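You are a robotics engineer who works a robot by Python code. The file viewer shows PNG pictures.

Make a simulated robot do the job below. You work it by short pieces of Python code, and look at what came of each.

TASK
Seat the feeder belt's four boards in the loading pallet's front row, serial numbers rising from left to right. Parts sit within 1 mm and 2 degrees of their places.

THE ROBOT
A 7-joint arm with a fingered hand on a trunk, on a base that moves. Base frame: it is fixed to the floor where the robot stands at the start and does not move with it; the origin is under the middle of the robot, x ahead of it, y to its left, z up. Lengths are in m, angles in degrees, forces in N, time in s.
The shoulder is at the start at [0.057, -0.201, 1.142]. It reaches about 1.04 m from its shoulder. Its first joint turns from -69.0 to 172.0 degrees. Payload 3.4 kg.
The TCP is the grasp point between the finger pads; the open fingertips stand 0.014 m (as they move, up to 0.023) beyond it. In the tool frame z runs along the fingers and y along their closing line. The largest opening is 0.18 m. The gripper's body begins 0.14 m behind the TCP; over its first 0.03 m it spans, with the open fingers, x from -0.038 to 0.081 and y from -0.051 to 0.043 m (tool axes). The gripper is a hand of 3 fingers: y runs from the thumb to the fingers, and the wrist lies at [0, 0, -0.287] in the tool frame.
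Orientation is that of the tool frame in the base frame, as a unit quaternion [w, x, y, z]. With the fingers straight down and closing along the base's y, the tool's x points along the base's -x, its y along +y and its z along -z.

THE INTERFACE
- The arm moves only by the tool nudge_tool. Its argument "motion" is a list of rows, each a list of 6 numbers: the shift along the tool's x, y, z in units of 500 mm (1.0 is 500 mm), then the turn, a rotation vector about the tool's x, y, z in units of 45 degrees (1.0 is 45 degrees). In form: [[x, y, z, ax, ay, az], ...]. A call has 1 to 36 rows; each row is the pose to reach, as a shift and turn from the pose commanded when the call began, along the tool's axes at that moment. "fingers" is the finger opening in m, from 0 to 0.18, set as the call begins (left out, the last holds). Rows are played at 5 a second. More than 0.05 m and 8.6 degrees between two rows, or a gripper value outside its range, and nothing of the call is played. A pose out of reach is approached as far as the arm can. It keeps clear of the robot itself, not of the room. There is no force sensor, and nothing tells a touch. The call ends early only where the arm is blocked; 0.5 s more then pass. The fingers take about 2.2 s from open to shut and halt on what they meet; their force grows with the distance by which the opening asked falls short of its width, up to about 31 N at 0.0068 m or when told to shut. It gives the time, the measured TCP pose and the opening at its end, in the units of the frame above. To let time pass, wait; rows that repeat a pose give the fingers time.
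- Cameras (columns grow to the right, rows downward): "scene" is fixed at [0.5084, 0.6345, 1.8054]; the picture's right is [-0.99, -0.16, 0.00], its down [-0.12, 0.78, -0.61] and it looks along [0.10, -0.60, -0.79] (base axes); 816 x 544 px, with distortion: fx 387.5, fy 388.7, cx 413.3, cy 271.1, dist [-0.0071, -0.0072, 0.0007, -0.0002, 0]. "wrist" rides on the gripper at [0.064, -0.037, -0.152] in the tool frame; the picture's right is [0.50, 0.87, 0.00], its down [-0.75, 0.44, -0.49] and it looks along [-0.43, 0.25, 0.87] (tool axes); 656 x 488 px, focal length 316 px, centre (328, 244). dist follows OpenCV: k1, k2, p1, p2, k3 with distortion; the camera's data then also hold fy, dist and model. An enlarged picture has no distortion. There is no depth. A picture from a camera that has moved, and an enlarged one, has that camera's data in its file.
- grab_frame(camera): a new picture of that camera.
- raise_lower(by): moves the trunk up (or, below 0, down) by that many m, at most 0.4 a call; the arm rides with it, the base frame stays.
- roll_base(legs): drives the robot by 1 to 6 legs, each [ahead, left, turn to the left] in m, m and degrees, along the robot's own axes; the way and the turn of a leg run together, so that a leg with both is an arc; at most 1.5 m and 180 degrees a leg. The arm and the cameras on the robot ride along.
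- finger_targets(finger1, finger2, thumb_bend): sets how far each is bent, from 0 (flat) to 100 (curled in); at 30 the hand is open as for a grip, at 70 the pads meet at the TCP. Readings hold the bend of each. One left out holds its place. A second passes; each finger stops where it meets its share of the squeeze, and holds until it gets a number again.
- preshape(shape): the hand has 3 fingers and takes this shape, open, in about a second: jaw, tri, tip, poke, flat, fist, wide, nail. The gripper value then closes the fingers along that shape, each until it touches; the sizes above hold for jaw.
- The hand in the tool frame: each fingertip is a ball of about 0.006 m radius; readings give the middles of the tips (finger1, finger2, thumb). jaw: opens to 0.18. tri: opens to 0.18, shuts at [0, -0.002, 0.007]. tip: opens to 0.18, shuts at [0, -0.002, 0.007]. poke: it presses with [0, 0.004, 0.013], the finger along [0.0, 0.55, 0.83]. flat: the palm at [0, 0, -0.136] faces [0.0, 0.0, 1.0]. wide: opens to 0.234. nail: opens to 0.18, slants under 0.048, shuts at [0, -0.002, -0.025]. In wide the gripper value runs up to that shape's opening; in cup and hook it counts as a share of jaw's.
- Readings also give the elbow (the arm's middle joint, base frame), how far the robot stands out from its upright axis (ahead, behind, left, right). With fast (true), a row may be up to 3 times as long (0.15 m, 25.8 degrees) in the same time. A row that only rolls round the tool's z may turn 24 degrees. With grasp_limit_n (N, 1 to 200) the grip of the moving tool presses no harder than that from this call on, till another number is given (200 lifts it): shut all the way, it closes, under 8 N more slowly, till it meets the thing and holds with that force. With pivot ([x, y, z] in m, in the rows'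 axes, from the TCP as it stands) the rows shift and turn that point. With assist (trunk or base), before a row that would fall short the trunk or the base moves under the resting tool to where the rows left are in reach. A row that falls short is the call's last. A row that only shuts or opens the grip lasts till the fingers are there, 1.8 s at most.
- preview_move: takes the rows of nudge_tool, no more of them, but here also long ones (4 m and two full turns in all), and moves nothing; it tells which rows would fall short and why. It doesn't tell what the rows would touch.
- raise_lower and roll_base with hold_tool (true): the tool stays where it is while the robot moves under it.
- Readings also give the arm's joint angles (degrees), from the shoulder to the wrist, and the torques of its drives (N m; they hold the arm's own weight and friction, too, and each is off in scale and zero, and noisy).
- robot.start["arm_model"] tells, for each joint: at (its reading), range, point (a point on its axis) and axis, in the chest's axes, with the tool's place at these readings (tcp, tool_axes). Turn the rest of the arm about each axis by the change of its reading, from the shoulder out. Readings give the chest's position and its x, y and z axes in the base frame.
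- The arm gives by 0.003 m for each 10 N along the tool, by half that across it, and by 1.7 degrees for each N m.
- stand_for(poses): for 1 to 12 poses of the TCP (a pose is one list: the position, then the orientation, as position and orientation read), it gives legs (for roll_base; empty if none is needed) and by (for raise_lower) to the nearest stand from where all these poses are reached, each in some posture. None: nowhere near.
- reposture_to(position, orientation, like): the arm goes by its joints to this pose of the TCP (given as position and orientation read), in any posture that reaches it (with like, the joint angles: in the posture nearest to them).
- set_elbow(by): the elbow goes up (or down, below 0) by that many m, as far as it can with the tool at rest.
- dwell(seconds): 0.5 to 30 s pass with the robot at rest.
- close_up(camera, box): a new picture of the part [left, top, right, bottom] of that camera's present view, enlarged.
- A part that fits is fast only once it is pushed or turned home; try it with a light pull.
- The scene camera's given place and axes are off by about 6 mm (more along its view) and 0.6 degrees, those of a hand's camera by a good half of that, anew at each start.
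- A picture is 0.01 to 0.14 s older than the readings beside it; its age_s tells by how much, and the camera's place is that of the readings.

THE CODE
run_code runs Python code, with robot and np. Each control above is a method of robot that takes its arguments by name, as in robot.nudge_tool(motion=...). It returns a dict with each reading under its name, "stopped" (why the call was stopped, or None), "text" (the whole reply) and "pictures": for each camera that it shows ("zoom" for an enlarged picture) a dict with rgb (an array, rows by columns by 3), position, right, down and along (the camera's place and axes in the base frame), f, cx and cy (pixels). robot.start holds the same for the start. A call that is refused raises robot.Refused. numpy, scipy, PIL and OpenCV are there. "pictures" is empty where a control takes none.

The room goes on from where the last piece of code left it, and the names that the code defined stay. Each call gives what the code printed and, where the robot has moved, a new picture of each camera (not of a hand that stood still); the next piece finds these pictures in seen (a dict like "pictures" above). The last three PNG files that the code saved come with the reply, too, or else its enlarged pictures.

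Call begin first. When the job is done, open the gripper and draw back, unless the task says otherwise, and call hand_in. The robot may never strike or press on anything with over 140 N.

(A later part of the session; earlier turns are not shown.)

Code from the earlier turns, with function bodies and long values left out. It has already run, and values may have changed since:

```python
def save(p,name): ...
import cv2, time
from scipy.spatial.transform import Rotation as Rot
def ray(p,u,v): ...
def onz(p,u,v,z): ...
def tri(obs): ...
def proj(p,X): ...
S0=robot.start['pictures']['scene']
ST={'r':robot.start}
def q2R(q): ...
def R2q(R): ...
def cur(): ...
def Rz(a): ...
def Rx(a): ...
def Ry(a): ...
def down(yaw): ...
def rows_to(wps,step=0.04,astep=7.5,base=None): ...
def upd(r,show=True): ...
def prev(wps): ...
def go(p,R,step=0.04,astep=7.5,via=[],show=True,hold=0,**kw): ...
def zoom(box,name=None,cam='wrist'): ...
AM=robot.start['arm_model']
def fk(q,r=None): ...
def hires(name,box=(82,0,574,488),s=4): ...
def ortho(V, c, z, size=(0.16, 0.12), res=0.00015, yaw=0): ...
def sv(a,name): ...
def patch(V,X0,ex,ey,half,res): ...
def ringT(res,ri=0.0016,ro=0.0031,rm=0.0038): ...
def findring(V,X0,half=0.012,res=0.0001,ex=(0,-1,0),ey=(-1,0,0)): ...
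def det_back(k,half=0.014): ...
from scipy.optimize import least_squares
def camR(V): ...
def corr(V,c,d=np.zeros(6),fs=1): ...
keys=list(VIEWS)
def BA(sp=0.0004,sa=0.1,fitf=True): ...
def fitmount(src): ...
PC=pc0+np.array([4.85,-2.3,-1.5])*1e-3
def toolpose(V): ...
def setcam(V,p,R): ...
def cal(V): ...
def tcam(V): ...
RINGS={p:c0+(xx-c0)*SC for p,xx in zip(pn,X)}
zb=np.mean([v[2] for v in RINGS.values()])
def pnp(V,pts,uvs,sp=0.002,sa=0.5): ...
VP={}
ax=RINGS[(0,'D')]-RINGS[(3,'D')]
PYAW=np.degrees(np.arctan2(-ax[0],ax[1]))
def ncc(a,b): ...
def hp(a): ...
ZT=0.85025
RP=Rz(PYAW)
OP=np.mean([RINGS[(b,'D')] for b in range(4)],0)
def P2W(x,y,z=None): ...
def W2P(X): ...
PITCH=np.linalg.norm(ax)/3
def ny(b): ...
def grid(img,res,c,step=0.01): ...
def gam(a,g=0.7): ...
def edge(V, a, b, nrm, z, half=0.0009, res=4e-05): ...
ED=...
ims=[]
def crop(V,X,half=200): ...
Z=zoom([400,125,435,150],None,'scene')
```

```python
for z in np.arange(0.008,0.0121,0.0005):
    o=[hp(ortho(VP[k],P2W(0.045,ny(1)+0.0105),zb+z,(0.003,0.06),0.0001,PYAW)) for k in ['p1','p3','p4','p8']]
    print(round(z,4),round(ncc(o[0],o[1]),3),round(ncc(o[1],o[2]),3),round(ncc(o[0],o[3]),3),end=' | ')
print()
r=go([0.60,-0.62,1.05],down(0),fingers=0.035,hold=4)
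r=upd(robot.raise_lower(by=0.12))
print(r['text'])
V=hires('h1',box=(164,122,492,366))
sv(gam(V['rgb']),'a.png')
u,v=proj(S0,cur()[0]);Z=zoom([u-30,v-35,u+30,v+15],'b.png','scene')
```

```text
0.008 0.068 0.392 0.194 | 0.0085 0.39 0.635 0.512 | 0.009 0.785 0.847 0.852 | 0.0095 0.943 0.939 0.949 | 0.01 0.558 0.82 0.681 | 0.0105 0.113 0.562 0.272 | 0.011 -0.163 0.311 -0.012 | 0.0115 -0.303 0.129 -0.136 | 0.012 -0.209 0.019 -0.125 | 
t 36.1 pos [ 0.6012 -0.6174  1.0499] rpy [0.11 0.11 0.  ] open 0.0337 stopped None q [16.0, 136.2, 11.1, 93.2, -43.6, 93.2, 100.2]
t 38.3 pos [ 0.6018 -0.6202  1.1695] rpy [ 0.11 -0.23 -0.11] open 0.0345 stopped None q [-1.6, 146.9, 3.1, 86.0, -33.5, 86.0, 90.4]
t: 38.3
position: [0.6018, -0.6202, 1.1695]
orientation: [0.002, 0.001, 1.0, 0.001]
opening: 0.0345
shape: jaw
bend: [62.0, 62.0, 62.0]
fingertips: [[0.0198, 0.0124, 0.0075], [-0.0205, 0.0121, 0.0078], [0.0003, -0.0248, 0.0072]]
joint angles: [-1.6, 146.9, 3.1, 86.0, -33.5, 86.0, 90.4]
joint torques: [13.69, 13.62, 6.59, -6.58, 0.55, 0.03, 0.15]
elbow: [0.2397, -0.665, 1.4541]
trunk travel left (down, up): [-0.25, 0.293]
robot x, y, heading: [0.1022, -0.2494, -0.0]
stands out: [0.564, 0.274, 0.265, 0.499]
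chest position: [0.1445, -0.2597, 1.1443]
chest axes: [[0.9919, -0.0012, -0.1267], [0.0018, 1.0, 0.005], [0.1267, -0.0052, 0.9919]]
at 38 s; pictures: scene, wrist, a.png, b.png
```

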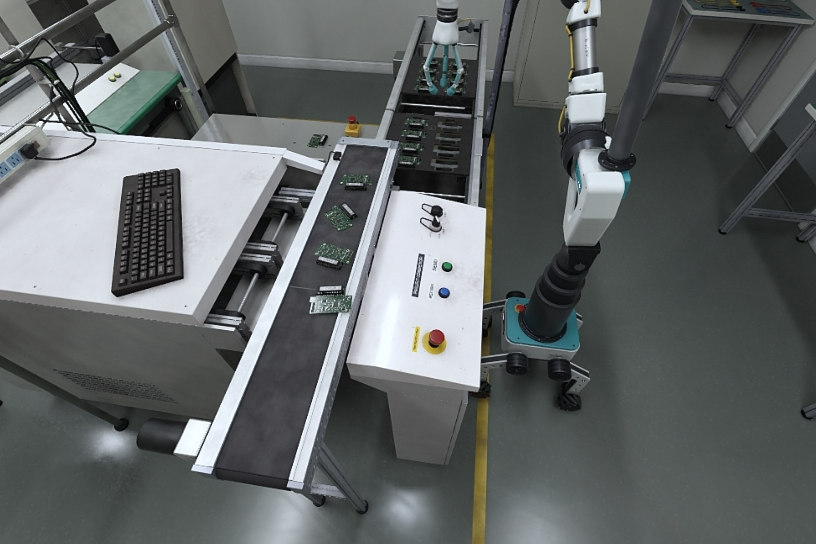

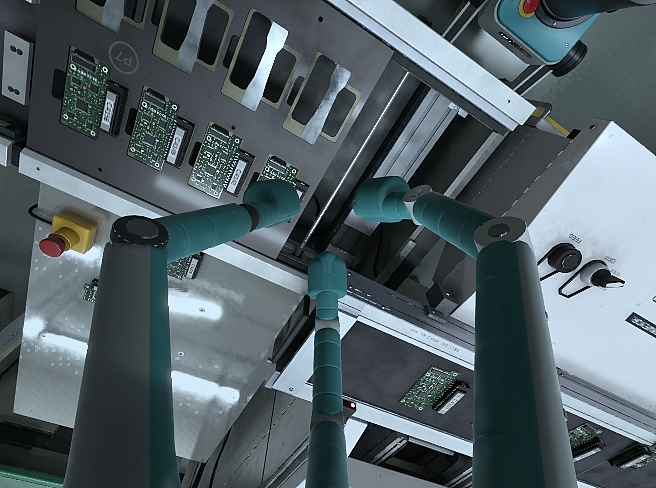

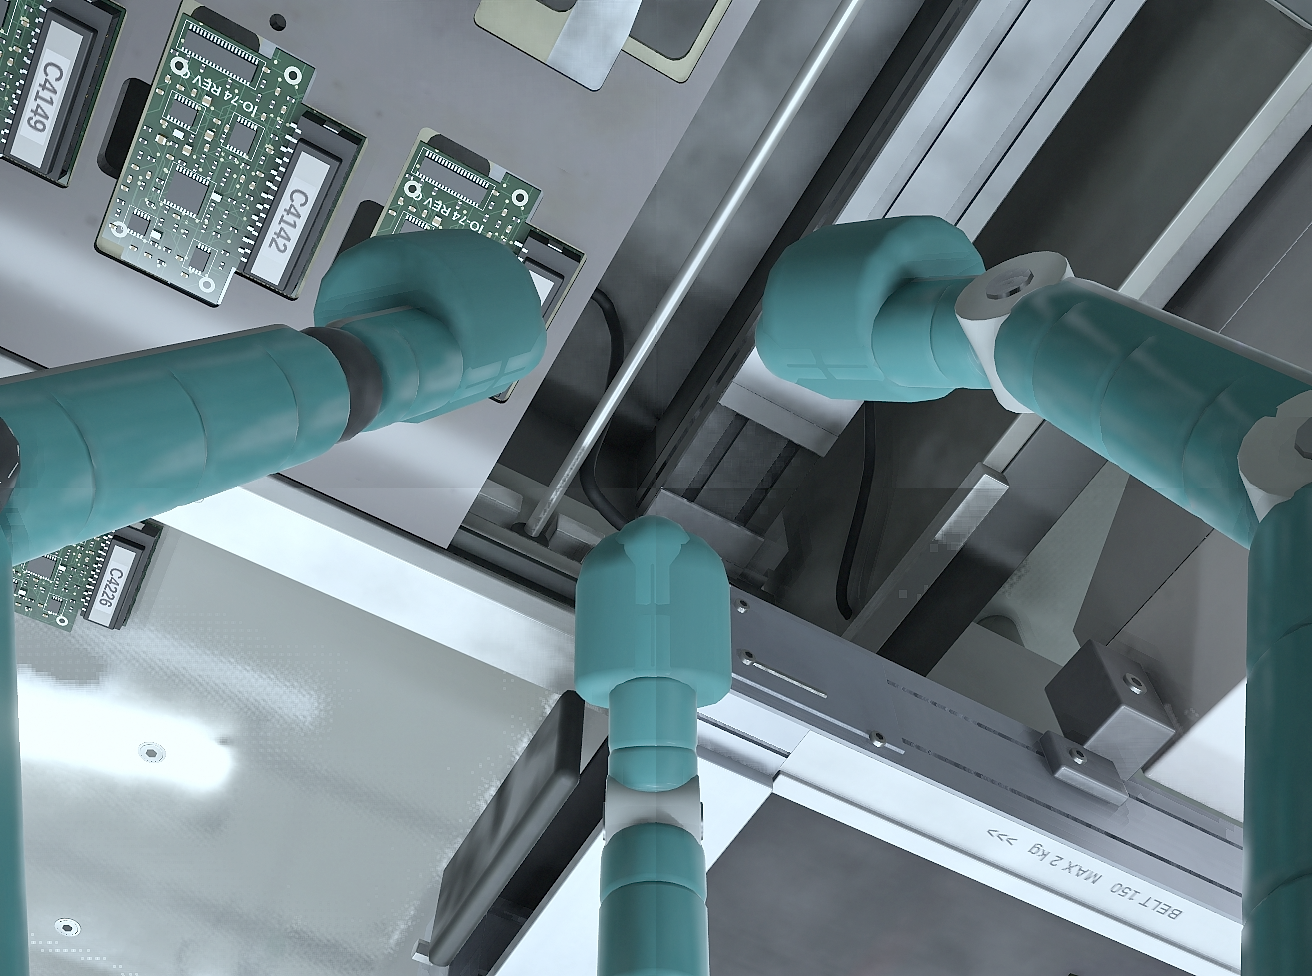

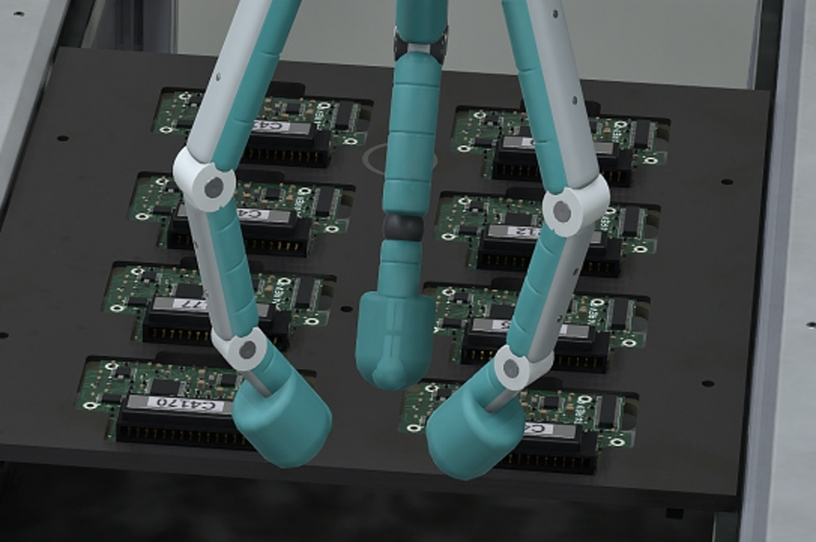

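```python
r=upd(robot.set_elbow(by=-0.08));print(r['elbow'])
for P in [[0.83,-0.27,1.02],[0.83,-0.27,1.10],[0.83,-0.42,1.02],[0.83,-0.42,1.12],[0.83,-0.5,1.12]]:
    print(P); prev([(P,down(0))])
```

```text
t 39.8 pos [ 0.5997 -0.6202  1.1693] rpy [ 0.   -0.11 -0.11] open 0.0345 stopped None q [-12.2, 130.1, 32.6, 83.0, -53.5, 100.4, 104.6]
[0.2686, -0.7395, 1.3785]
[0.83, -0.27, 1.02]
would fall short: row 2 (row 2: joint 2 at its end (1 is at the shoulder); short by 0.188 m and 0.0 degrees; another posture of the arm reaches the last pose; with assist the robot looks for a place from which the rows are in reach)
fingertips at the last pose, as now bent (base frame): [[0.809, -0.257, 1.013], [0.851, -0.256, 1.012], [0.83, -0.292, 1.013]]
[0.83, -0.27, 1.1]
would fall short: row 2 (row 2: joint 2 at its end (1 is at the shoulder); short by 0.198 m and 0.0 degrees; another posture of the arm reaches the last pose; with assist the robot looks for a place from which the rows are in reach)
fingertips at the last pose, as now bent (base frame): [[0.809, -0.256, 1.093], [0.851, -0.256, 1.092], [0.83, -0.292, 1.093]]
[0.83, -0.42, 1.02]
would fall short: row 2 (row 2: joint 2 at its end (1 is at the shoulder); short by 0.079 m and 0.0 degrees; another posture of the arm reaches the last pose; with assist the robot looks for a place from which the rows are in reach)
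fingertips at the last pose, as now bent (base frame): [[0.809, -0.407, 1.014], [0.851, -0.406, 1.013], [0.83, -0.442, 1.014]]
[0.83, -0.42, 1.12]
would fall short: row 2 (row 2: joint 2 at its end (1 is at the shoulder); short by 0.1 m and 0.0 degrees; another posture of the arm reaches the last pose; with assist the robot looks for a place from which the rows are in reach)
fingertips at the last pose, as now bent (base frame): [[0.809, -0.406, 1.114], [0.851, -0.406, 1.113], [0.83, -0.442, 1.114]]
[0.83, -0.5, 1.12]
would fall short: row 1 (row 1: joint 2 at its end (1 is at the shoulder); short by 0.061 m and 0.0 degrees; another posture of the arm reaches the last pose; with assist the robot looks for a place from which the rows are in reach)
fingertips at the last pose, as now bent (base frame): [[0.809, -0.486, 1.114], [0.851, -0.486, 1.113], [0.831, -0.522, 1.114]]
at 40 s; pictures: scene, wrist
```

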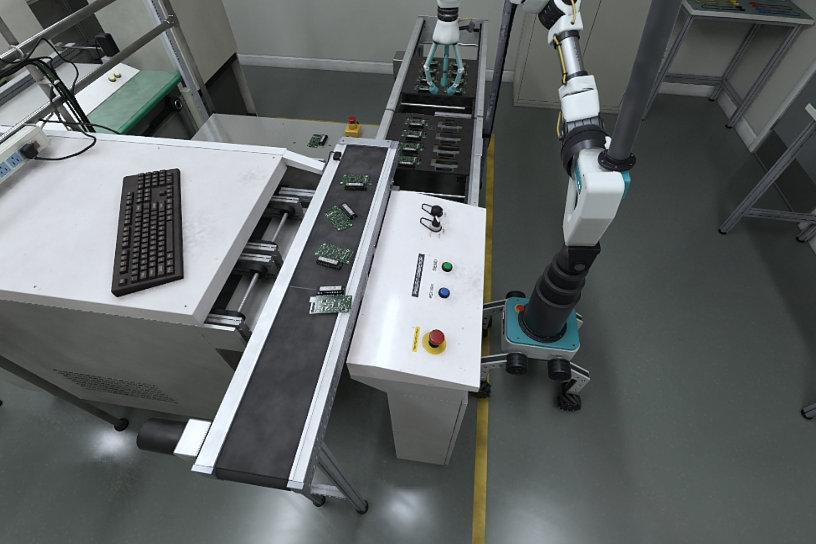

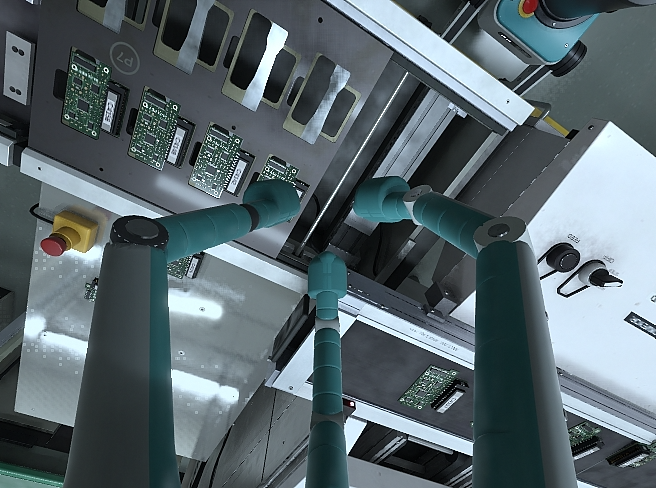

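```python
LIM=np.array(AM['range'])
def chest(bx,by,low):
    if low: c=[bx+0.098,by-0.011,1.024];a=18.2
    else: c=[bx+0.042,by-0.010,1.144];a=7.3
    return {'chest position':c,'chest axes':Ry(a).T.tolist() if 0 else [[np.cos(np.radians(a)),0,-np.sin(np.radians(a))],[0,1,0],[np.sin(np.radians(a)),0,np.cos(np.radians(a))]]}
def ik(P,R,ch,q0,wq=0.0):
    mid=LIM.mean(1);hw=(LIM[:,1]-LIM[:,0])/2
    def res(q):
        pts,Rt=fk(q,ch);marg=np.minimum(q-LIM[:,0],LIM[:,1]-q)
        return np.concatenate([(pts[-1]-P)*1e3,np.degrees(Rot.from_matrix(Rt@R.T).as_rotvec())*3,np.maximum(0,30-marg)*0.05,(q-q0)*0.002])
    s=least_squares(res,np.clip(q0,LIM[:,0]+1,LIM[:,1]-1),bounds=(LIM[:,0],LIM[:,1]))
    return s.x,np.linalg.norm(s.fun[:6]),fk(s.x,ch)[0]
qc=np.array(ST['r']['joint angles'])
for low in (0,1):
  for dy in (0.2,0.3,0.4,0.5):
    for z in (1.02,1.10):
        q,e,pts=ik(np.array([0.83,0,z]),down(0),chest(0.102,dy,low),qc)
        print(low,dy,z,q.round(0),round(e,1),'elbow',pts[3].round(2))
```

```text
0 0.2 1.02 [-66. 147.  83.  56. -79.  94. 113.] 20.0 elbow [ 0.49 -0.19  1.24]
0 0.2 1.1 [-62. 147.  88.  54. -80.  99. 112.] 30.7 elbow [ 0.48 -0.19  1.27]
0 0.3 1.02 [-66. 147.  81.  42. -80. 100.  99.] 1.2 elbow [ 0.49 -0.09  1.24]
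0 0.3 1.1 [-62. 147.  88.  41. -85. 106.  98.] 12.9 elbow [ 0.48 -0.09  1.26]
0 0.4 1.02 [-57. 147.  46.  33. -54.  93.  83.] 0.1 elbow [0.47 0.01 1.27]
0 0.4 1.1 [-62. 147.  90.  25. -93. 108.  82.] 7.7 elbow [0.48 0.01 1.26]
0 0.5 1.02 [-66. 147.  64.  10. -71. 100.  66.] 4.7 elbow [0.49 0.11 1.23]
0 0.5 1.1 [ -65.  147.  119.   12. -125.  108.   66.] 16.3 elbow [0.48 0.11 1.26]
1 0.2 1.02 [-46. 147.  87.  56. -77. 107. 116.] 15.0 elbow [ 0.52 -0.19  1.17]
1 0.2 1.1 [-39. 147.  86.  54. -74. 108. 114.] 33.3 elbow [ 0.5  -0.19  1.2 ]
1 0.3 1.02 [-35. 147.  59.  47. -61. 104.  99.] 0.1 elbow [ 0.5  -0.09  1.21]
1 0.3 1.1 [-39. 147.  85.  40. -80. 115.  99.] 15.2 elbow [ 0.5  -0.09  1.2 ]
1 0.4 1.02 [-32. 145.  44.  39. -54. 103.  85.] 0.0 elbow [ 0.49 -0.01  1.21]
1 0.4 1.1 [-36. 147.  73.  26. -79. 115.  82.] 10.4 elbow [0.5  0.01 1.21]
1 0.5 1.02 [-38. 147.  31.  16. -45. 107.  65.] 0.3 elbow [0.51 0.1  1.18]
1 0.5 1.1 [ -39.  147.   87.   11. -100.  115.   65.] 18.7 elbow [0.5  0.11 1.21]
at 40 s; pictures: none, as the robot has not moved
```

```python
def chest(bx,by,low,hd=0):
    a=18.2 if low else 7.3
    c=np.array([bx,by,0])+Rz(hd)@(np.array([0.098,-0.011,1.024]) if low else np.array([0.042,-0.010,1.144]))
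    return {'chest position':c,'chest axes':(Rz(hd)@Ry(a)).T}
rng=np.random.default_rng(0)
def allik(P,R,ch,n=14):
    out=[]
    for i in range(n):
        q,e,pts=ik(np.array(P),R,ch,rng.uniform(LIM[:,0],LIM[:,1]))
        if e<1 and not any(np.abs(q-o[0]).max()<25 for o in out): out.append((q,pts))
    return out
for hd,dy in [(0,0.2),(0,0.05),(0,0.35)]:
    for z in (1.10,):
        for q,pts in allik([0.83,0,z],down(0),chest(0.102,dy,0,hd)):
            print(hd,dy,z,q.round(0),'marg',np.minimum(q-LIM[:,0],LIM[:,1]-q).min().round(0),'elbow',pts[3].round(2))
for hd,bx,dy in [(15,0.07,0.2),(30,0.04,0.1),(30,0.04,0.2),(90,0.1,0.0),(90,0.1,0.2),(90,0.1,-0.2),(90,0.05,-0.2)]:
    for z in (1.02,1.12):
        q,e,pts=ik(np.array([0.83,0,z]),down(0),chest(bx,dy,0,hd),qc)
        print(hd,bx,dy,z,q.round(0),round(e,1),'elbow',pts[3].round(2))
```

```text
0 0.2 1.1 [ 125.   19. -121.   34.  -58.  101.  101.] marg 14.0 elbow [ 0.5  -0.1   1.31]
0 0.2 1.1 [ 126.  -19.  124.   35. -124. -100. -100.] marg 4.0 elbow [0.5  0.1  1.31]
0 0.05 1.1 [134. -23. 137.  46.  46.  94.  79.] marg 0.0 elbow [ 0.47 -0.02  1.34]
0 0.05 1.1 [ 129.    3. -118.   47.  131.  -95.  -52.] marg 20.0 elbow [ 0.5  -0.14  1.34]
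0 0.05 1.1 [ 123.    3. -121.   25.  -53.  102.  108.] marg 13.0 elbow [ 0.52 -0.15  1.3 ]
0 0.35 1.1 [ 130.   28. -121.   50.  121.  -98.  -74.] marg 17.0 elbow [ 0.47 -0.01  1.32]
0 0.35 1.1 [ 124.   27. -121.   25.  -63.  104.   85.] marg 11.0 elbow [ 0.49 -0.01  1.29]
15 0.07 0.2 1.02 [-48. 140.  42.  53. -55.  88. 106.] 0.0 elbow [ 0.5  -0.14  1.3 ]
15 0.07 0.2 1.12 [-44. 146.  38.  41. -50.  98. 100.] 0.0 elbow [ 0.49 -0.1   1.33]
30 0.04 0.1 1.02 [-42. 131.  36.  56. -58.  89. 114.] 0.0 elbow [ 0.52 -0.18  1.3 ]
30 0.04 0.1 1.12 [-38. 137.  35.  45. -54.  99. 109.] 0.0 elbow [ 0.51 -0.15  1.33]
30 0.04 0.2 1.02 [-35. 123.  30.  56. -60.  90. 106.] 0.0 elbow [ 0.5  -0.13  1.29]
30 0.04 0.2 1.12 [-30. 131.  23.  45. -52.  98.  99.] 0.0 elbow [ 0.49 -0.1   1.34]
90 0.1 0.0 1.02 [ 74. 146. -75.  84. -71.  94. 121.] 0.0 elbow [ 0.55 -0.21  1.27]
90 0.1 0.0 1.12 [ 64. 147. -66.  75. -64. 101. 117.] 0.0 elbow [ 0.54 -0.19  1.32]
90 0.1 0.2 1.02 [ 91. 147. -67.  59. -96. 115.  92.] 23.0 elbow [ 0.54 -0.04  1.19]
90 0.1 0.2 1.12 [ 73. 147. -67.  48. -81. 115.  87.] 22.8 elbow [ 0.54 -0.02  1.28]
90 0.1 -0.2 1.02 [ 58. 127. -60.  81. -67.  91. 139.] 0.0 elbow [ 0.63 -0.29  1.29]
90 0.1 -0.2 1.12 [ 45. 132. -50.  72. -58.  97. 134.] 0.0 elbow [ 0.61 -0.27  1.35]
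90 0.05 -0.2 1.02 [ 51. 124. -60.  69. -63.  89. 131.] 0.0 elbow [ 0.59 -0.26  1.3 ]
90 0.05 -0.2 1.12 [ 36. 130. -51.  60. -53.  96. 125.] 0.0 elbow [ 0.56 -0.23  1.35]
at 40 s; pictures: none, as the robot has not moved
```

```python
qA=np.array([125,25,-121,60,-58,101,101.])
for P,by,low in [([0.59,-0.62,0.86],-0.35,0),([0.59,-0.90,0.86],-0.55,0),([0.59,-0.90,0.86],-0.45,0),([0.59,-0.62,1.12],-0.35,0),([0.83,-0.27,1.02],0,0),([0.83,-0.27,1.12],0,0)]:
    q,e,pts=ik(np.array(P),down(0),chest(0.102,by,low),qA);print(P,by,q.round(0),round(e,1),pts[3].round(2))
r=upd(robot.roll_base(legs=[[0,0.25,0]]));print(r['robot x, y, heading'])
q,e,pts=ik(np.array([0.72,-0.33,1.2]),down(0),chest(0.102,0,0),qA);print(q,e)
try:
    r=upd(robot.reposture_to(position=[0.72,-0.33,1.2],orientation=R2q(down(0)),like=[float(v) for v in q]));print(r['text'])
except robot.Refused as e: print('refused',e)
```

```text
[0.59, -0.62, 0.86] -0.35 [ 119.   62. -117.  108.  -83.   80.  133.] 0.0 [ 0.36 -0.88  1.21]
[0.59, -0.9, 0.86] -0.55 [ 120.   72. -117.  104.  -84.   83.  121.] 0.0 [ 0.3  -1.11  1.19]
[0.59, -0.9, 0.86] -0.45 [ 121.   79. -117.   96.  -86.   86.  106.] 0.0 [ 0.26 -1.03  1.17]
[0.59, -0.62, 1.12] -0.35 [ 147.   55. -119.   95.  -62.  101.  126.] 0.0 [ 0.33 -0.85  1.32]
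[0.83, -0.27, 1.02] 0 [ 121.   29. -120.   44.  -63.   93.  100.] 0.0 [ 0.49 -0.37  1.27]
[0.83, -0.27, 1.12] 0 [ 126.   22. -122.   28.  -60.  104.   93.] 0.0 [ 0.49 -0.32  1.3 ]
t 42.5 pos [ 0.6014 -0.3694  1.1703] rpy [ 0.   -0.11  0.  ] open 0.0344 stopped None q [-12.1, 129.5, 32.3, 82.7, -53.9, 100.5, 103.8]
[0.1061, -0.0017, -0.1]
[ 142.6705   38.0721 -123.9396   52.8126  -60.4387  108.49     99.0483] 0.020495752854430036
t 49.9 pos [ 0.7201 -0.3307  1.1989] rpy [0.23 0.11 0.  ] open 0.0344 stopped None q [142.3, 38.0, -120.9, 52.8, -62.3, 110.2, 100.1]
t: 49.9
position: [0.7201, -0.3307, 1.1989]
orientation: [-0.001, 0.0, 1.0, 0.002]
opening: 0.0344
shape: jaw
bend: [62.0, 62.0, 62.0]
fingertips: [[0.0198, 0.0124, 0.0075], [-0.0205, 0.0121, 0.0078], [0.0003, -0.0248, 0.0072]]
joint angles: [142.3, 38.0, -120.9, 52.8, -62.3, 110.2, 100.1]
joint torques: [22.04, -10.31, 8.48, -3.39, 0.49, -0.01, 0.11]
elbow: [0.4016, -0.4152, 1.3529]
trunk travel left (down, up): [-0.249, 0.293]
robot x, y, heading: [0.1061, -0.0013, -0.1]
stands out: [0.683, 0.277, 0.265, 0.504]
chest position: [0.1469, -0.0073, 1.1417]
chest axes: [[0.9915, -0.0016, -0.1304], [0.0023, 1.0, 0.0048], [0.1304, -0.005, 0.9915]]
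at 50 s; pictures: scene, wrist
```

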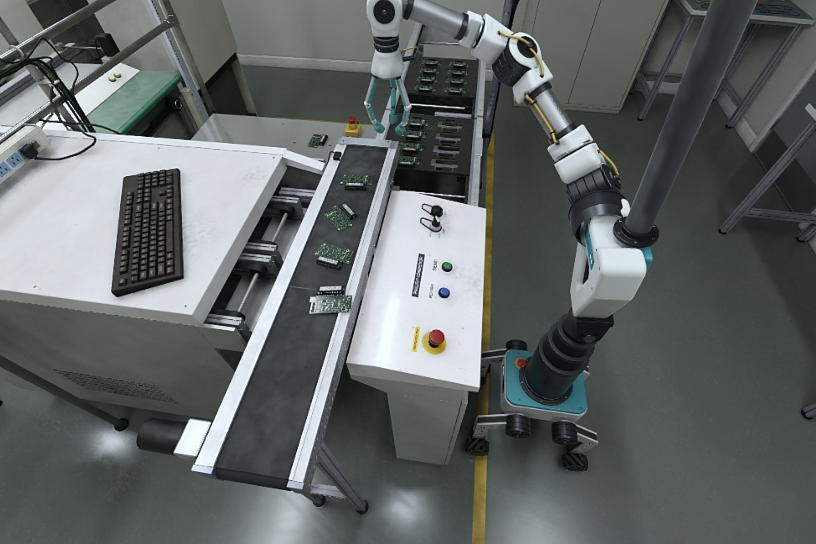

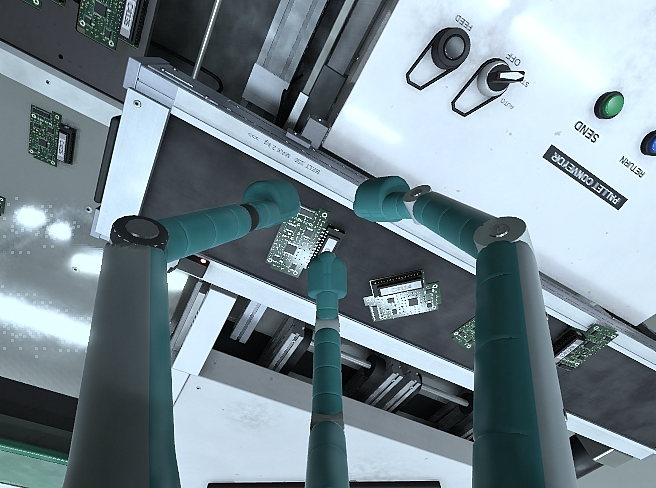

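```python
BR={'A':np.array([0.092,0,0]),'B':np.array([0.087,-0.037,0]),'C':np.array([0.017,-0.037,0]),'D':np.array([0.,0,0])}
TRES=0.0005
BC=np.array([0.046,-0.018,0])
TEMPL=ortho(VP['p3'],P2W(0.046,ny(1)-0.018),zb,(0.046,0.102),TRES/4,PYAW);TEMPL=cv2.resize(TEMPL,None,fx=.25,fy=.25,interpolation=cv2.INTER_AREA)
def hp2(a):
    g=a.astype(np.float32).min(2);return cv2.GaussianBlur(g,(0,0),1)-cv2.GaussianBlur(g,(0,0),4)
def coarse(V,c,z,size=0.2,yaws=range(0,360,3)):
    best=(-1,)
    for yaw in yaws:
        O=hp2(ortho(V,c,z,(size,size),TRES,yaw));T=hp2(TEMPL)
        m=cv2.matchTemplate(O,T,cv2.TM_CCORR)/(np.sqrt(cv2.matchTemplate(O*O,np.ones_like(T),cv2.TM_CCORR)+1e4)*np.linalg.norm(T))
        j,i=np.unravel_index(np.argmax(m),m.shape)
        if m[j,i]>best[0]:
            u=i+T.shape[1]/2-O.shape[1]/2;v=j+T.shape[0]/2-O.shape[0]/2
            cc=np.array([c[0],c[1],z])+Rz(yaw)@np.array([-v*TRES,-u*TRES,0]);best=(m[j,i],yaw,cc)
    R=Rz(best[1]);return (R,best[2]-R@BC),best[0]
def fitboard(V,T0,half=0.008,thr=0.66,flat=None,verbose=True,names='ABCD',tilt_sd=10):
    R,t=T0
    for it in range(2):
        ob=[]
        for n in names:
            uv,sc,Xr,Q=findring(V,R@BR[n]+t,half=half if it==0 else 0.0055,ex=-R[:,1],ey=-R[:,0])
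            if sc>thr: ob.append((n,uv,sc))
        if len(ob)<2: print('too few rings',ob);return None
        pts=np.array([BR[o[0]] for o in ob]);uvs=np.array([o[1] for o in ob]);R0,t0=R,t
        def mk(y): 
            Rn=Rot.from_rotvec(y[3:]).as_matrix()@R0;return Rn,t0+R0@BC+y[:3]-Rn@BC
        def res(y):
            Rn,tn=mk(y);e=[((proj(V,pts@Rn.T+tn)-uvs)/0.15).ravel(),y[:3]/0.02,(T0[0].T@Rn[:,2])[:2]/np.radians(tilt_sd)]
            return np.concatenate(e)
        s=least_squares(res,np.zeros(6),x_scale=1e-3);R,t=mk(s.x)
    if verbose: print('rings',[(o[0],round(o[2],2)) for o in ob],'rms',round(float(np.sqrt(np.mean((s.fun[:2*len(ob)]*.15)**2))),3))
    return R,t
GC=np.array([0.044,0.020,0])  # middle of the connector on the board's face
def showT(T,n=''):
    R,t=T;print(n,'conn',(R@GC+t).round(4),'rpy',Rot.from_matrix(R).as_euler('xyz',degrees=True).round(2))
r=go([0.81,-0.29,1.07],down(0),via=[([0.78,-0.30,1.12],down(0))],fingers=0.14,hold=2)
V=cal(hires('b1'))
T,sc=coarse(V,(0.83,-0.285),1.008);print(sc);showT(T)
T=fitboard(V,T);showT(T)
sv(ortho(V,T[0]@BC+T[1],T[1][2],(0.2,0.2),0.00025),'a.png')
```

```text
t 51.4 pos [ 0.8106 -0.2901  1.0714] rpy [-0.23  0.11 -0.  ] open 0.1416 stopped None q [127.2, 31.2, -120.1, 45.9, -63.2, 98.4, 99.7]
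0.4722987
 conn [ 0.831  -0.2703  1.008 ] rpy [0. 0. 6.]
rings [('A', 0.9), ('C', 0.88), ('D', 0.94)] rms 0.0
 conn [ 0.8307 -0.2701  1.0102] rpy [-0.02 -0.1   4.86]
at 51 s; pictures: scene, wrist, a.png
```

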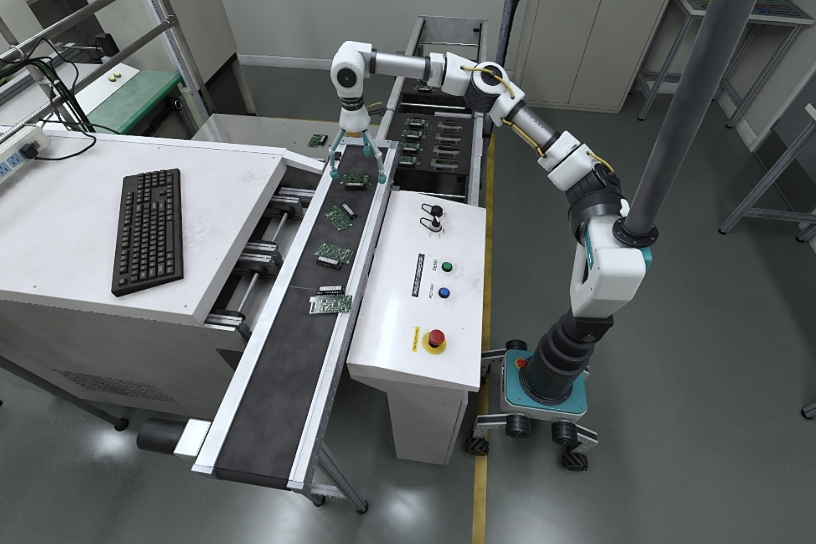

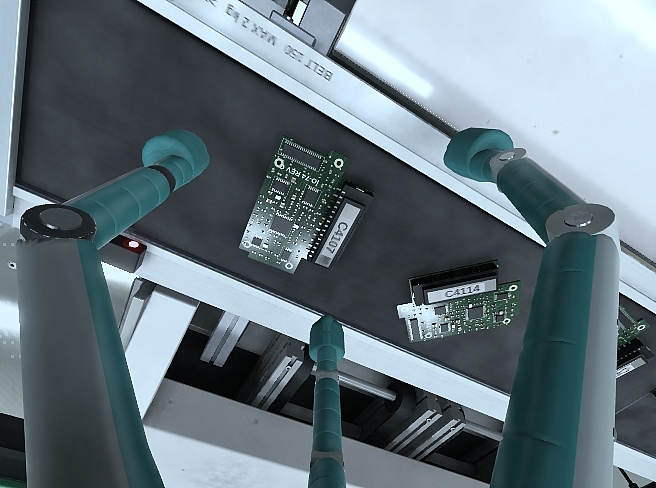

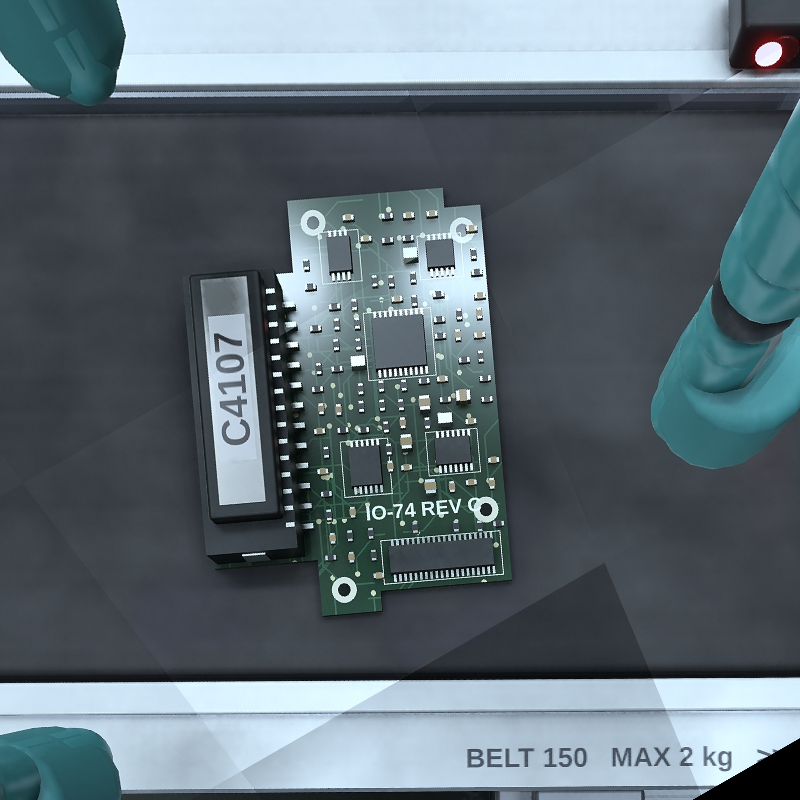

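```python
def graspT(flip=False,h=0.0078):
    # tool pose in the board's frame
    if not flip: return down(0),np.array([0.044,0.0202+0.0057,h+0.0075])
    return down(180),np.array([0.044,0.0202-0.0057,h+0.0075])
def mul(A,B): return A[0]@B[0],A[0]@B[1]+A[1]
def inv(A): return A[0].T,-A[0].T@A[1]
def rel(Trel,step=0.008,astep=4,hold=1,via=[],show=True,**kw):
    rows=rows_to([(v[1],v[0]) for v in via]+[(Trel[1],Trel[0])],step,astep,base=(np.zeros(3),np.eye(3)));rows+=[rows[-1]]*hold
    return upd(robot.nudge_tool(motion=rows,**kw),show)
def toolT():
    p,R=cur();return R,p
def up(T,h): return T[0],T[1]+np.array([0,0,h])
TB=T
G=mul(TB,up(graspT(),0.022))
r=go(G[1],G[0],step=0.015,fingers=0.048,hold=6,via=[(G[1]+[0,0,0.02],G[0])])
print(r['fingertips'])
V=hires('b1h',box=(164,0,492,366))
Tt=fitboard(tcam(V),mul(inv(toolT()),TB),half=0.006)
showT(mul(toolT(),Tt),'world')
E=mul(Tt,graspT());print('to grasp',E[1]*1e3,Rot.from_matrix(E[0]).as_rotvec(degrees=True))
sv(gam(V['rgb']),'a.png')
```

```text
t 53.7 pos [ 0.8301 -0.2641  1.048 ] rpy [-0.   -0.11  4.81] open 0.0468 stopped None q [123.1, 27.7, -120.0, 42.7, -62.5, 95.6, 95.3]
[[0.0247, 0.0151, 0.0079], [-0.0256, 0.0142, 0.0082], [0.0005, -0.031, 0.0067]]
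rings [('A', 0.92), ('C', 0.87), ('D', 0.94)] rms 0.0
world conn [ 0.8302 -0.2706  1.0109] rpy [-0.11  0.12  4.78]
to grasp [ 0.4754 -0.5153 21.7885] [0.1009 0.2334 0.0367]
at 54 s; pictures: scene, wrist, a.png
```

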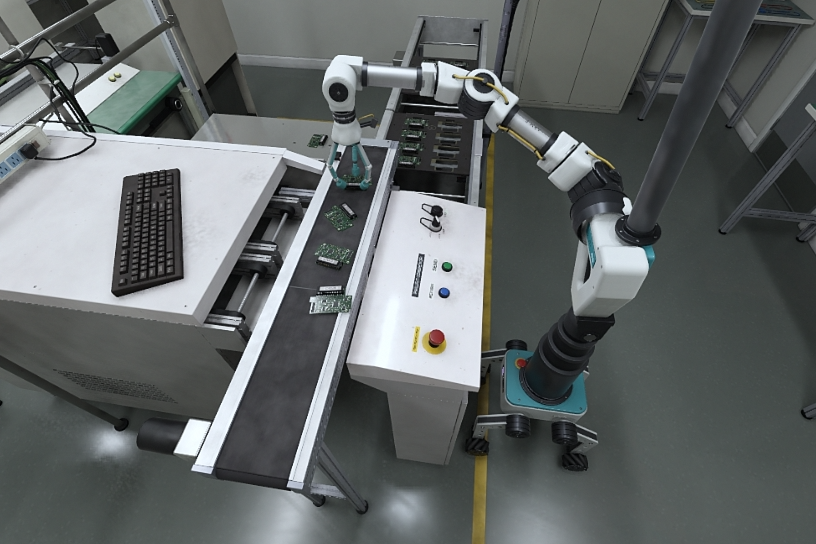

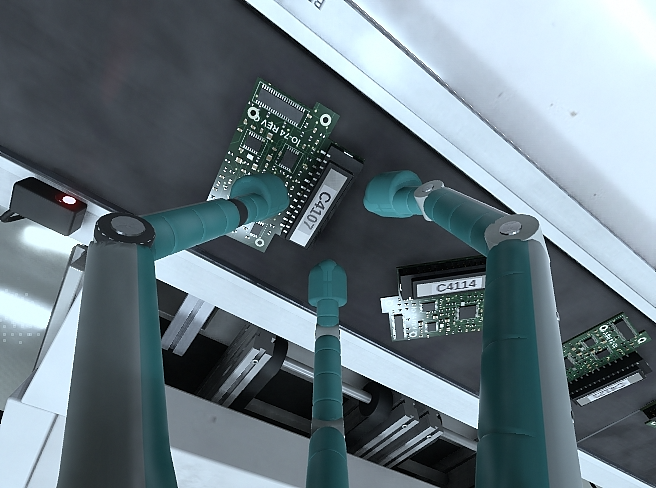

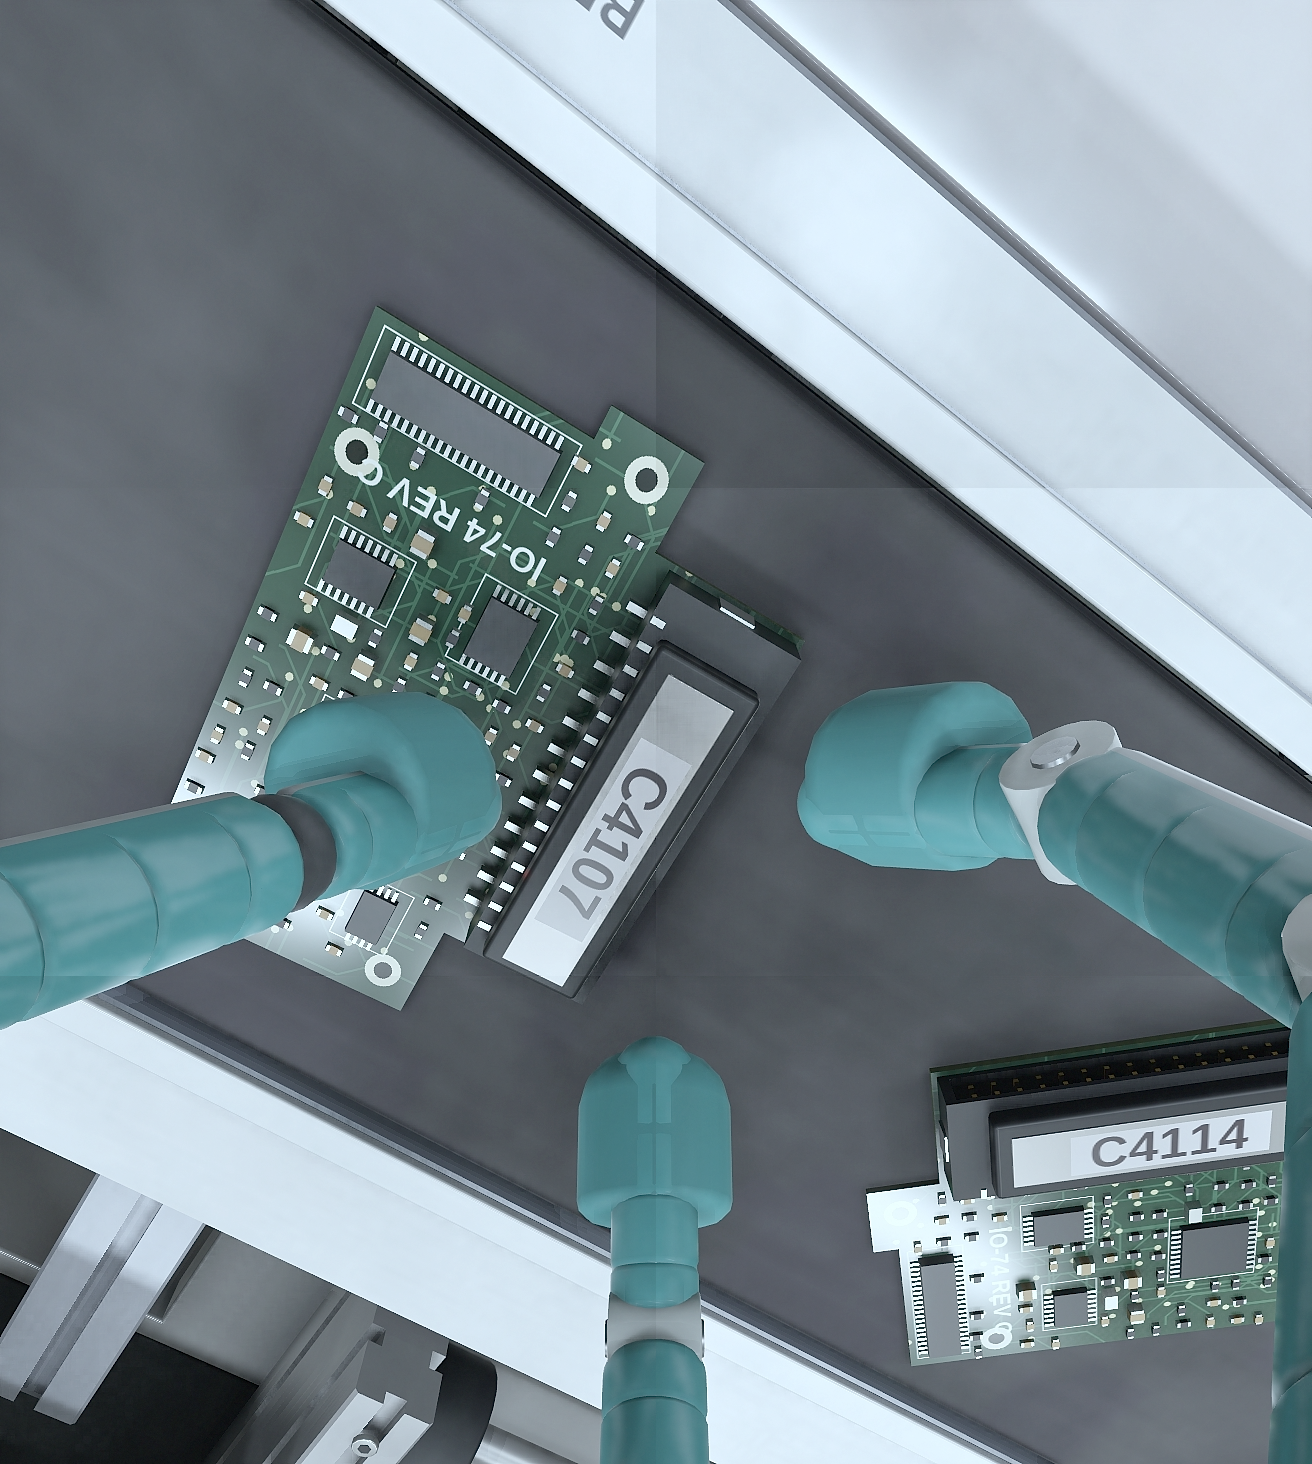

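```python
E0=(np.eye(3),E[1])
r=rel(E0,step=0.005,hold=2)
V=hires('b1g',box=(164,0,492,366))
Tt=fitboard(tcam(V),mul(inv(E0),Tt),half=0.006)
showT(mul(toolT(),Tt),'world')
E=mul(Tt,graspT());print('to grasp',E[1]*1e3,Rot.from_matrix(E[0]).as_rotvec(degrees=True))
def drawtips(V):
    im=gam(V['rgb']).copy();W=tcam(V)
    for tp in V['r']['fingertips']:
        tp=np.array(tp);d=tp-PC;d/=np.linalg.norm(d);a=np.cross(d,[1,0,0]);a/=np.linalg.norm(a);b=np.cross(d,a)
        for th in np.linspace(0,2*np.pi,40): 
            u,v=proj(W,tp+0.006*(a*np.cos(th)+b*np.sin(th)));cv2.circle(im,(int(round(u)),int(round(v))),1,(255,0,0),-1)
    return im
sv(drawtips(V)[400:1300,200:1100],'a.png')
u,v=proj(S0,cur()[0]);Z=zoom([u-30,v-25,u+30,v+15],'b.png','scene')
```

```text
t 55.2 pos [ 0.8294 -0.2631  1.0252] rpy [-0.12 -0.11  4.81] open 0.0471 stopped None q [122.0, 28.9, -119.9, 45.1, -63.1, 93.5, 96.4]
rings [('A', 0.92), ('C', 0.87), ('D', 0.94)] rms 0.0
world conn [ 0.8299 -0.2686  1.0091] rpy [-0.24  0.14  4.79]
to grasp [-0.0601  0.4264  0.8303] [0.1177 0.2504 0.0234]
at 55 s; pictures: scene, wrist, a.png, b.png
```

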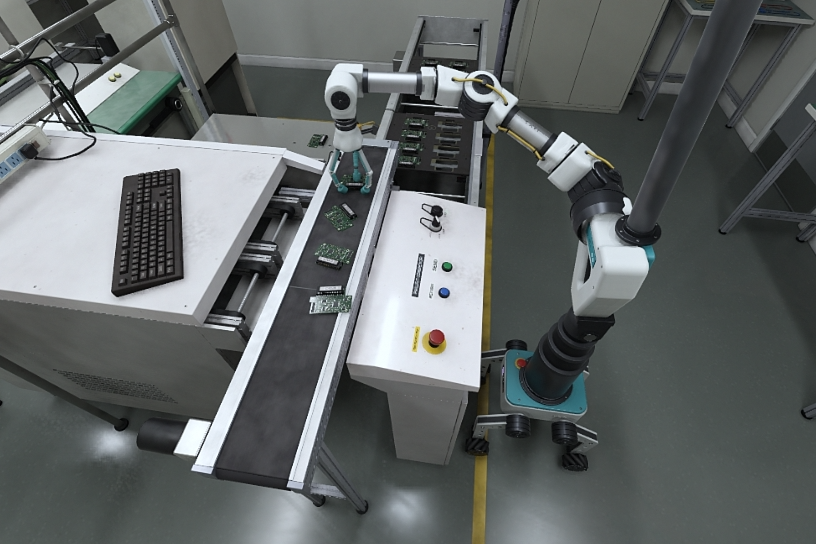

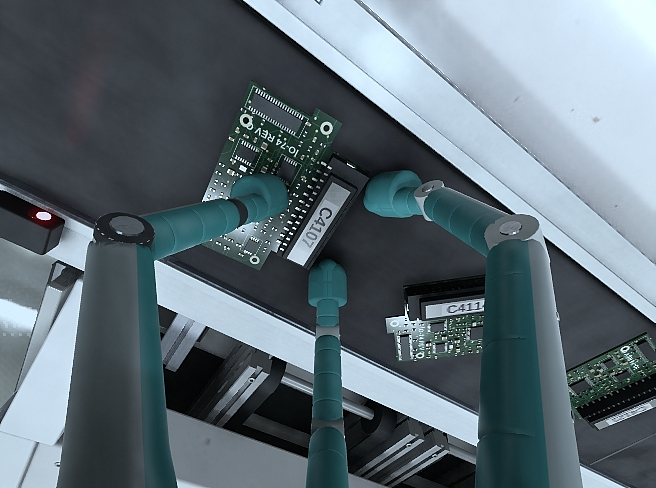

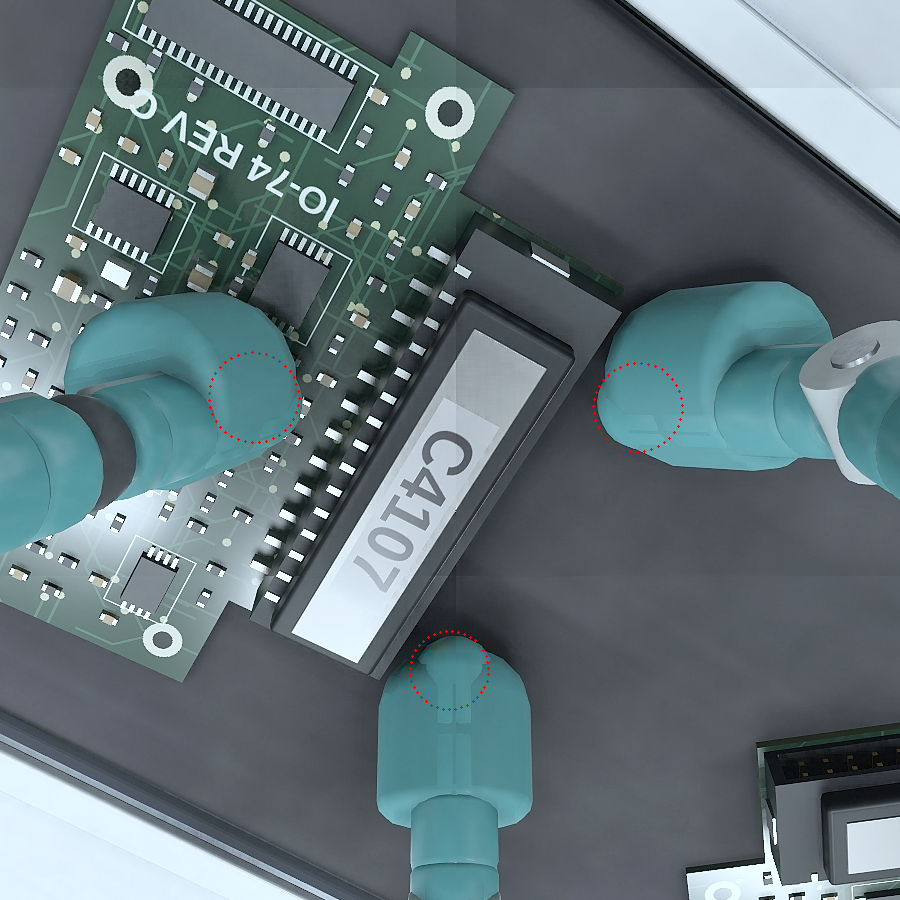

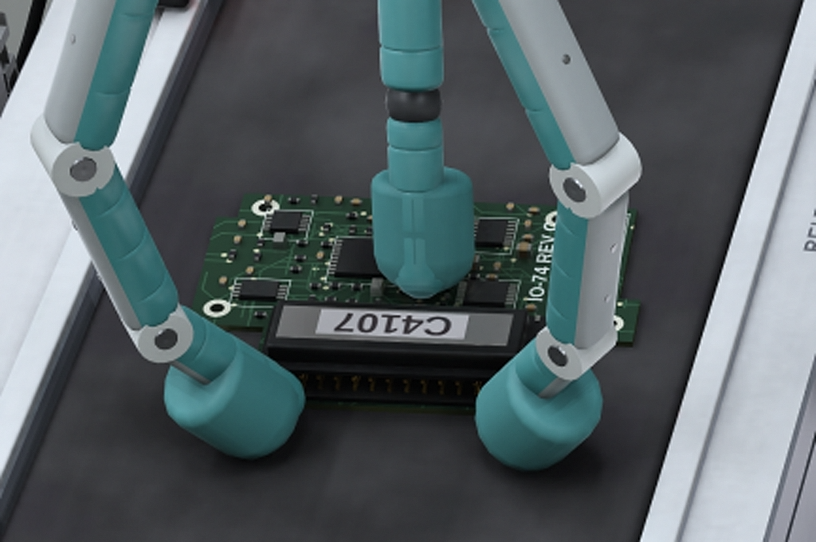

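```python
E0=(np.eye(3),np.array([0,0.0003,0.0008]))
r=rel(E0,hold=1)
r=upd(robot.nudge_tool(motion=[[0]*6]*10,fingers=0.0,grasp_limit_n=10));print(r['fingertips'],r['bend'])
V=hires('b1c',box=(164,0,492,366))
Tt=fitboard(tcam(V),Tt,half=0.008)
showT(mul(toolT(),Tt),'world')
E=mul(Tt,graspT());print('to grasp',E[1]*1e3,Rot.from_matrix(E[0]).as_rotvec(degrees=True))
sv(drawtips(V)[400:1300,200:1100],'a.png')
u,v=proj(S0,cur()[0]);Z=zoom([u-30,v-25,u+30,v+15],'b.png','scene')
```

```text
t 55.9 pos [ 0.8294 -0.2627  1.025 ] rpy [-0.24 -0.22  4.82] open 0.0473 stopped None q [122.0, 28.7, -120.0, 45.1, -63.2, 93.5, 96.4]
t 58.8 pos [ 0.8295 -0.2632  1.0252] rpy [-0.   -0.11  4.93] open 0.0224 stopped None q [121.9, 28.8, -119.9, 45.1, -63.1, 93.5, 96.3]
[[0.0021, 0.0062, 0.007], [-0.0079, 0.006, 0.0051], [-0.0003, -0.0226, 0.0059]] [71.0, 69.0, 62.0]
rings [('A', 0.92), ('C', 0.87), ('D', 0.94)] rms 0.0
world conn [ 0.8317 -0.272   1.0102] rpy [-0.12  0.06  3.17]
to grasp [-1.5999 -3.0041 -0.2467] [0.1128 0.1794 1.7604]
at 59 s; pictures: scene, wrist, a.png, b.png
```

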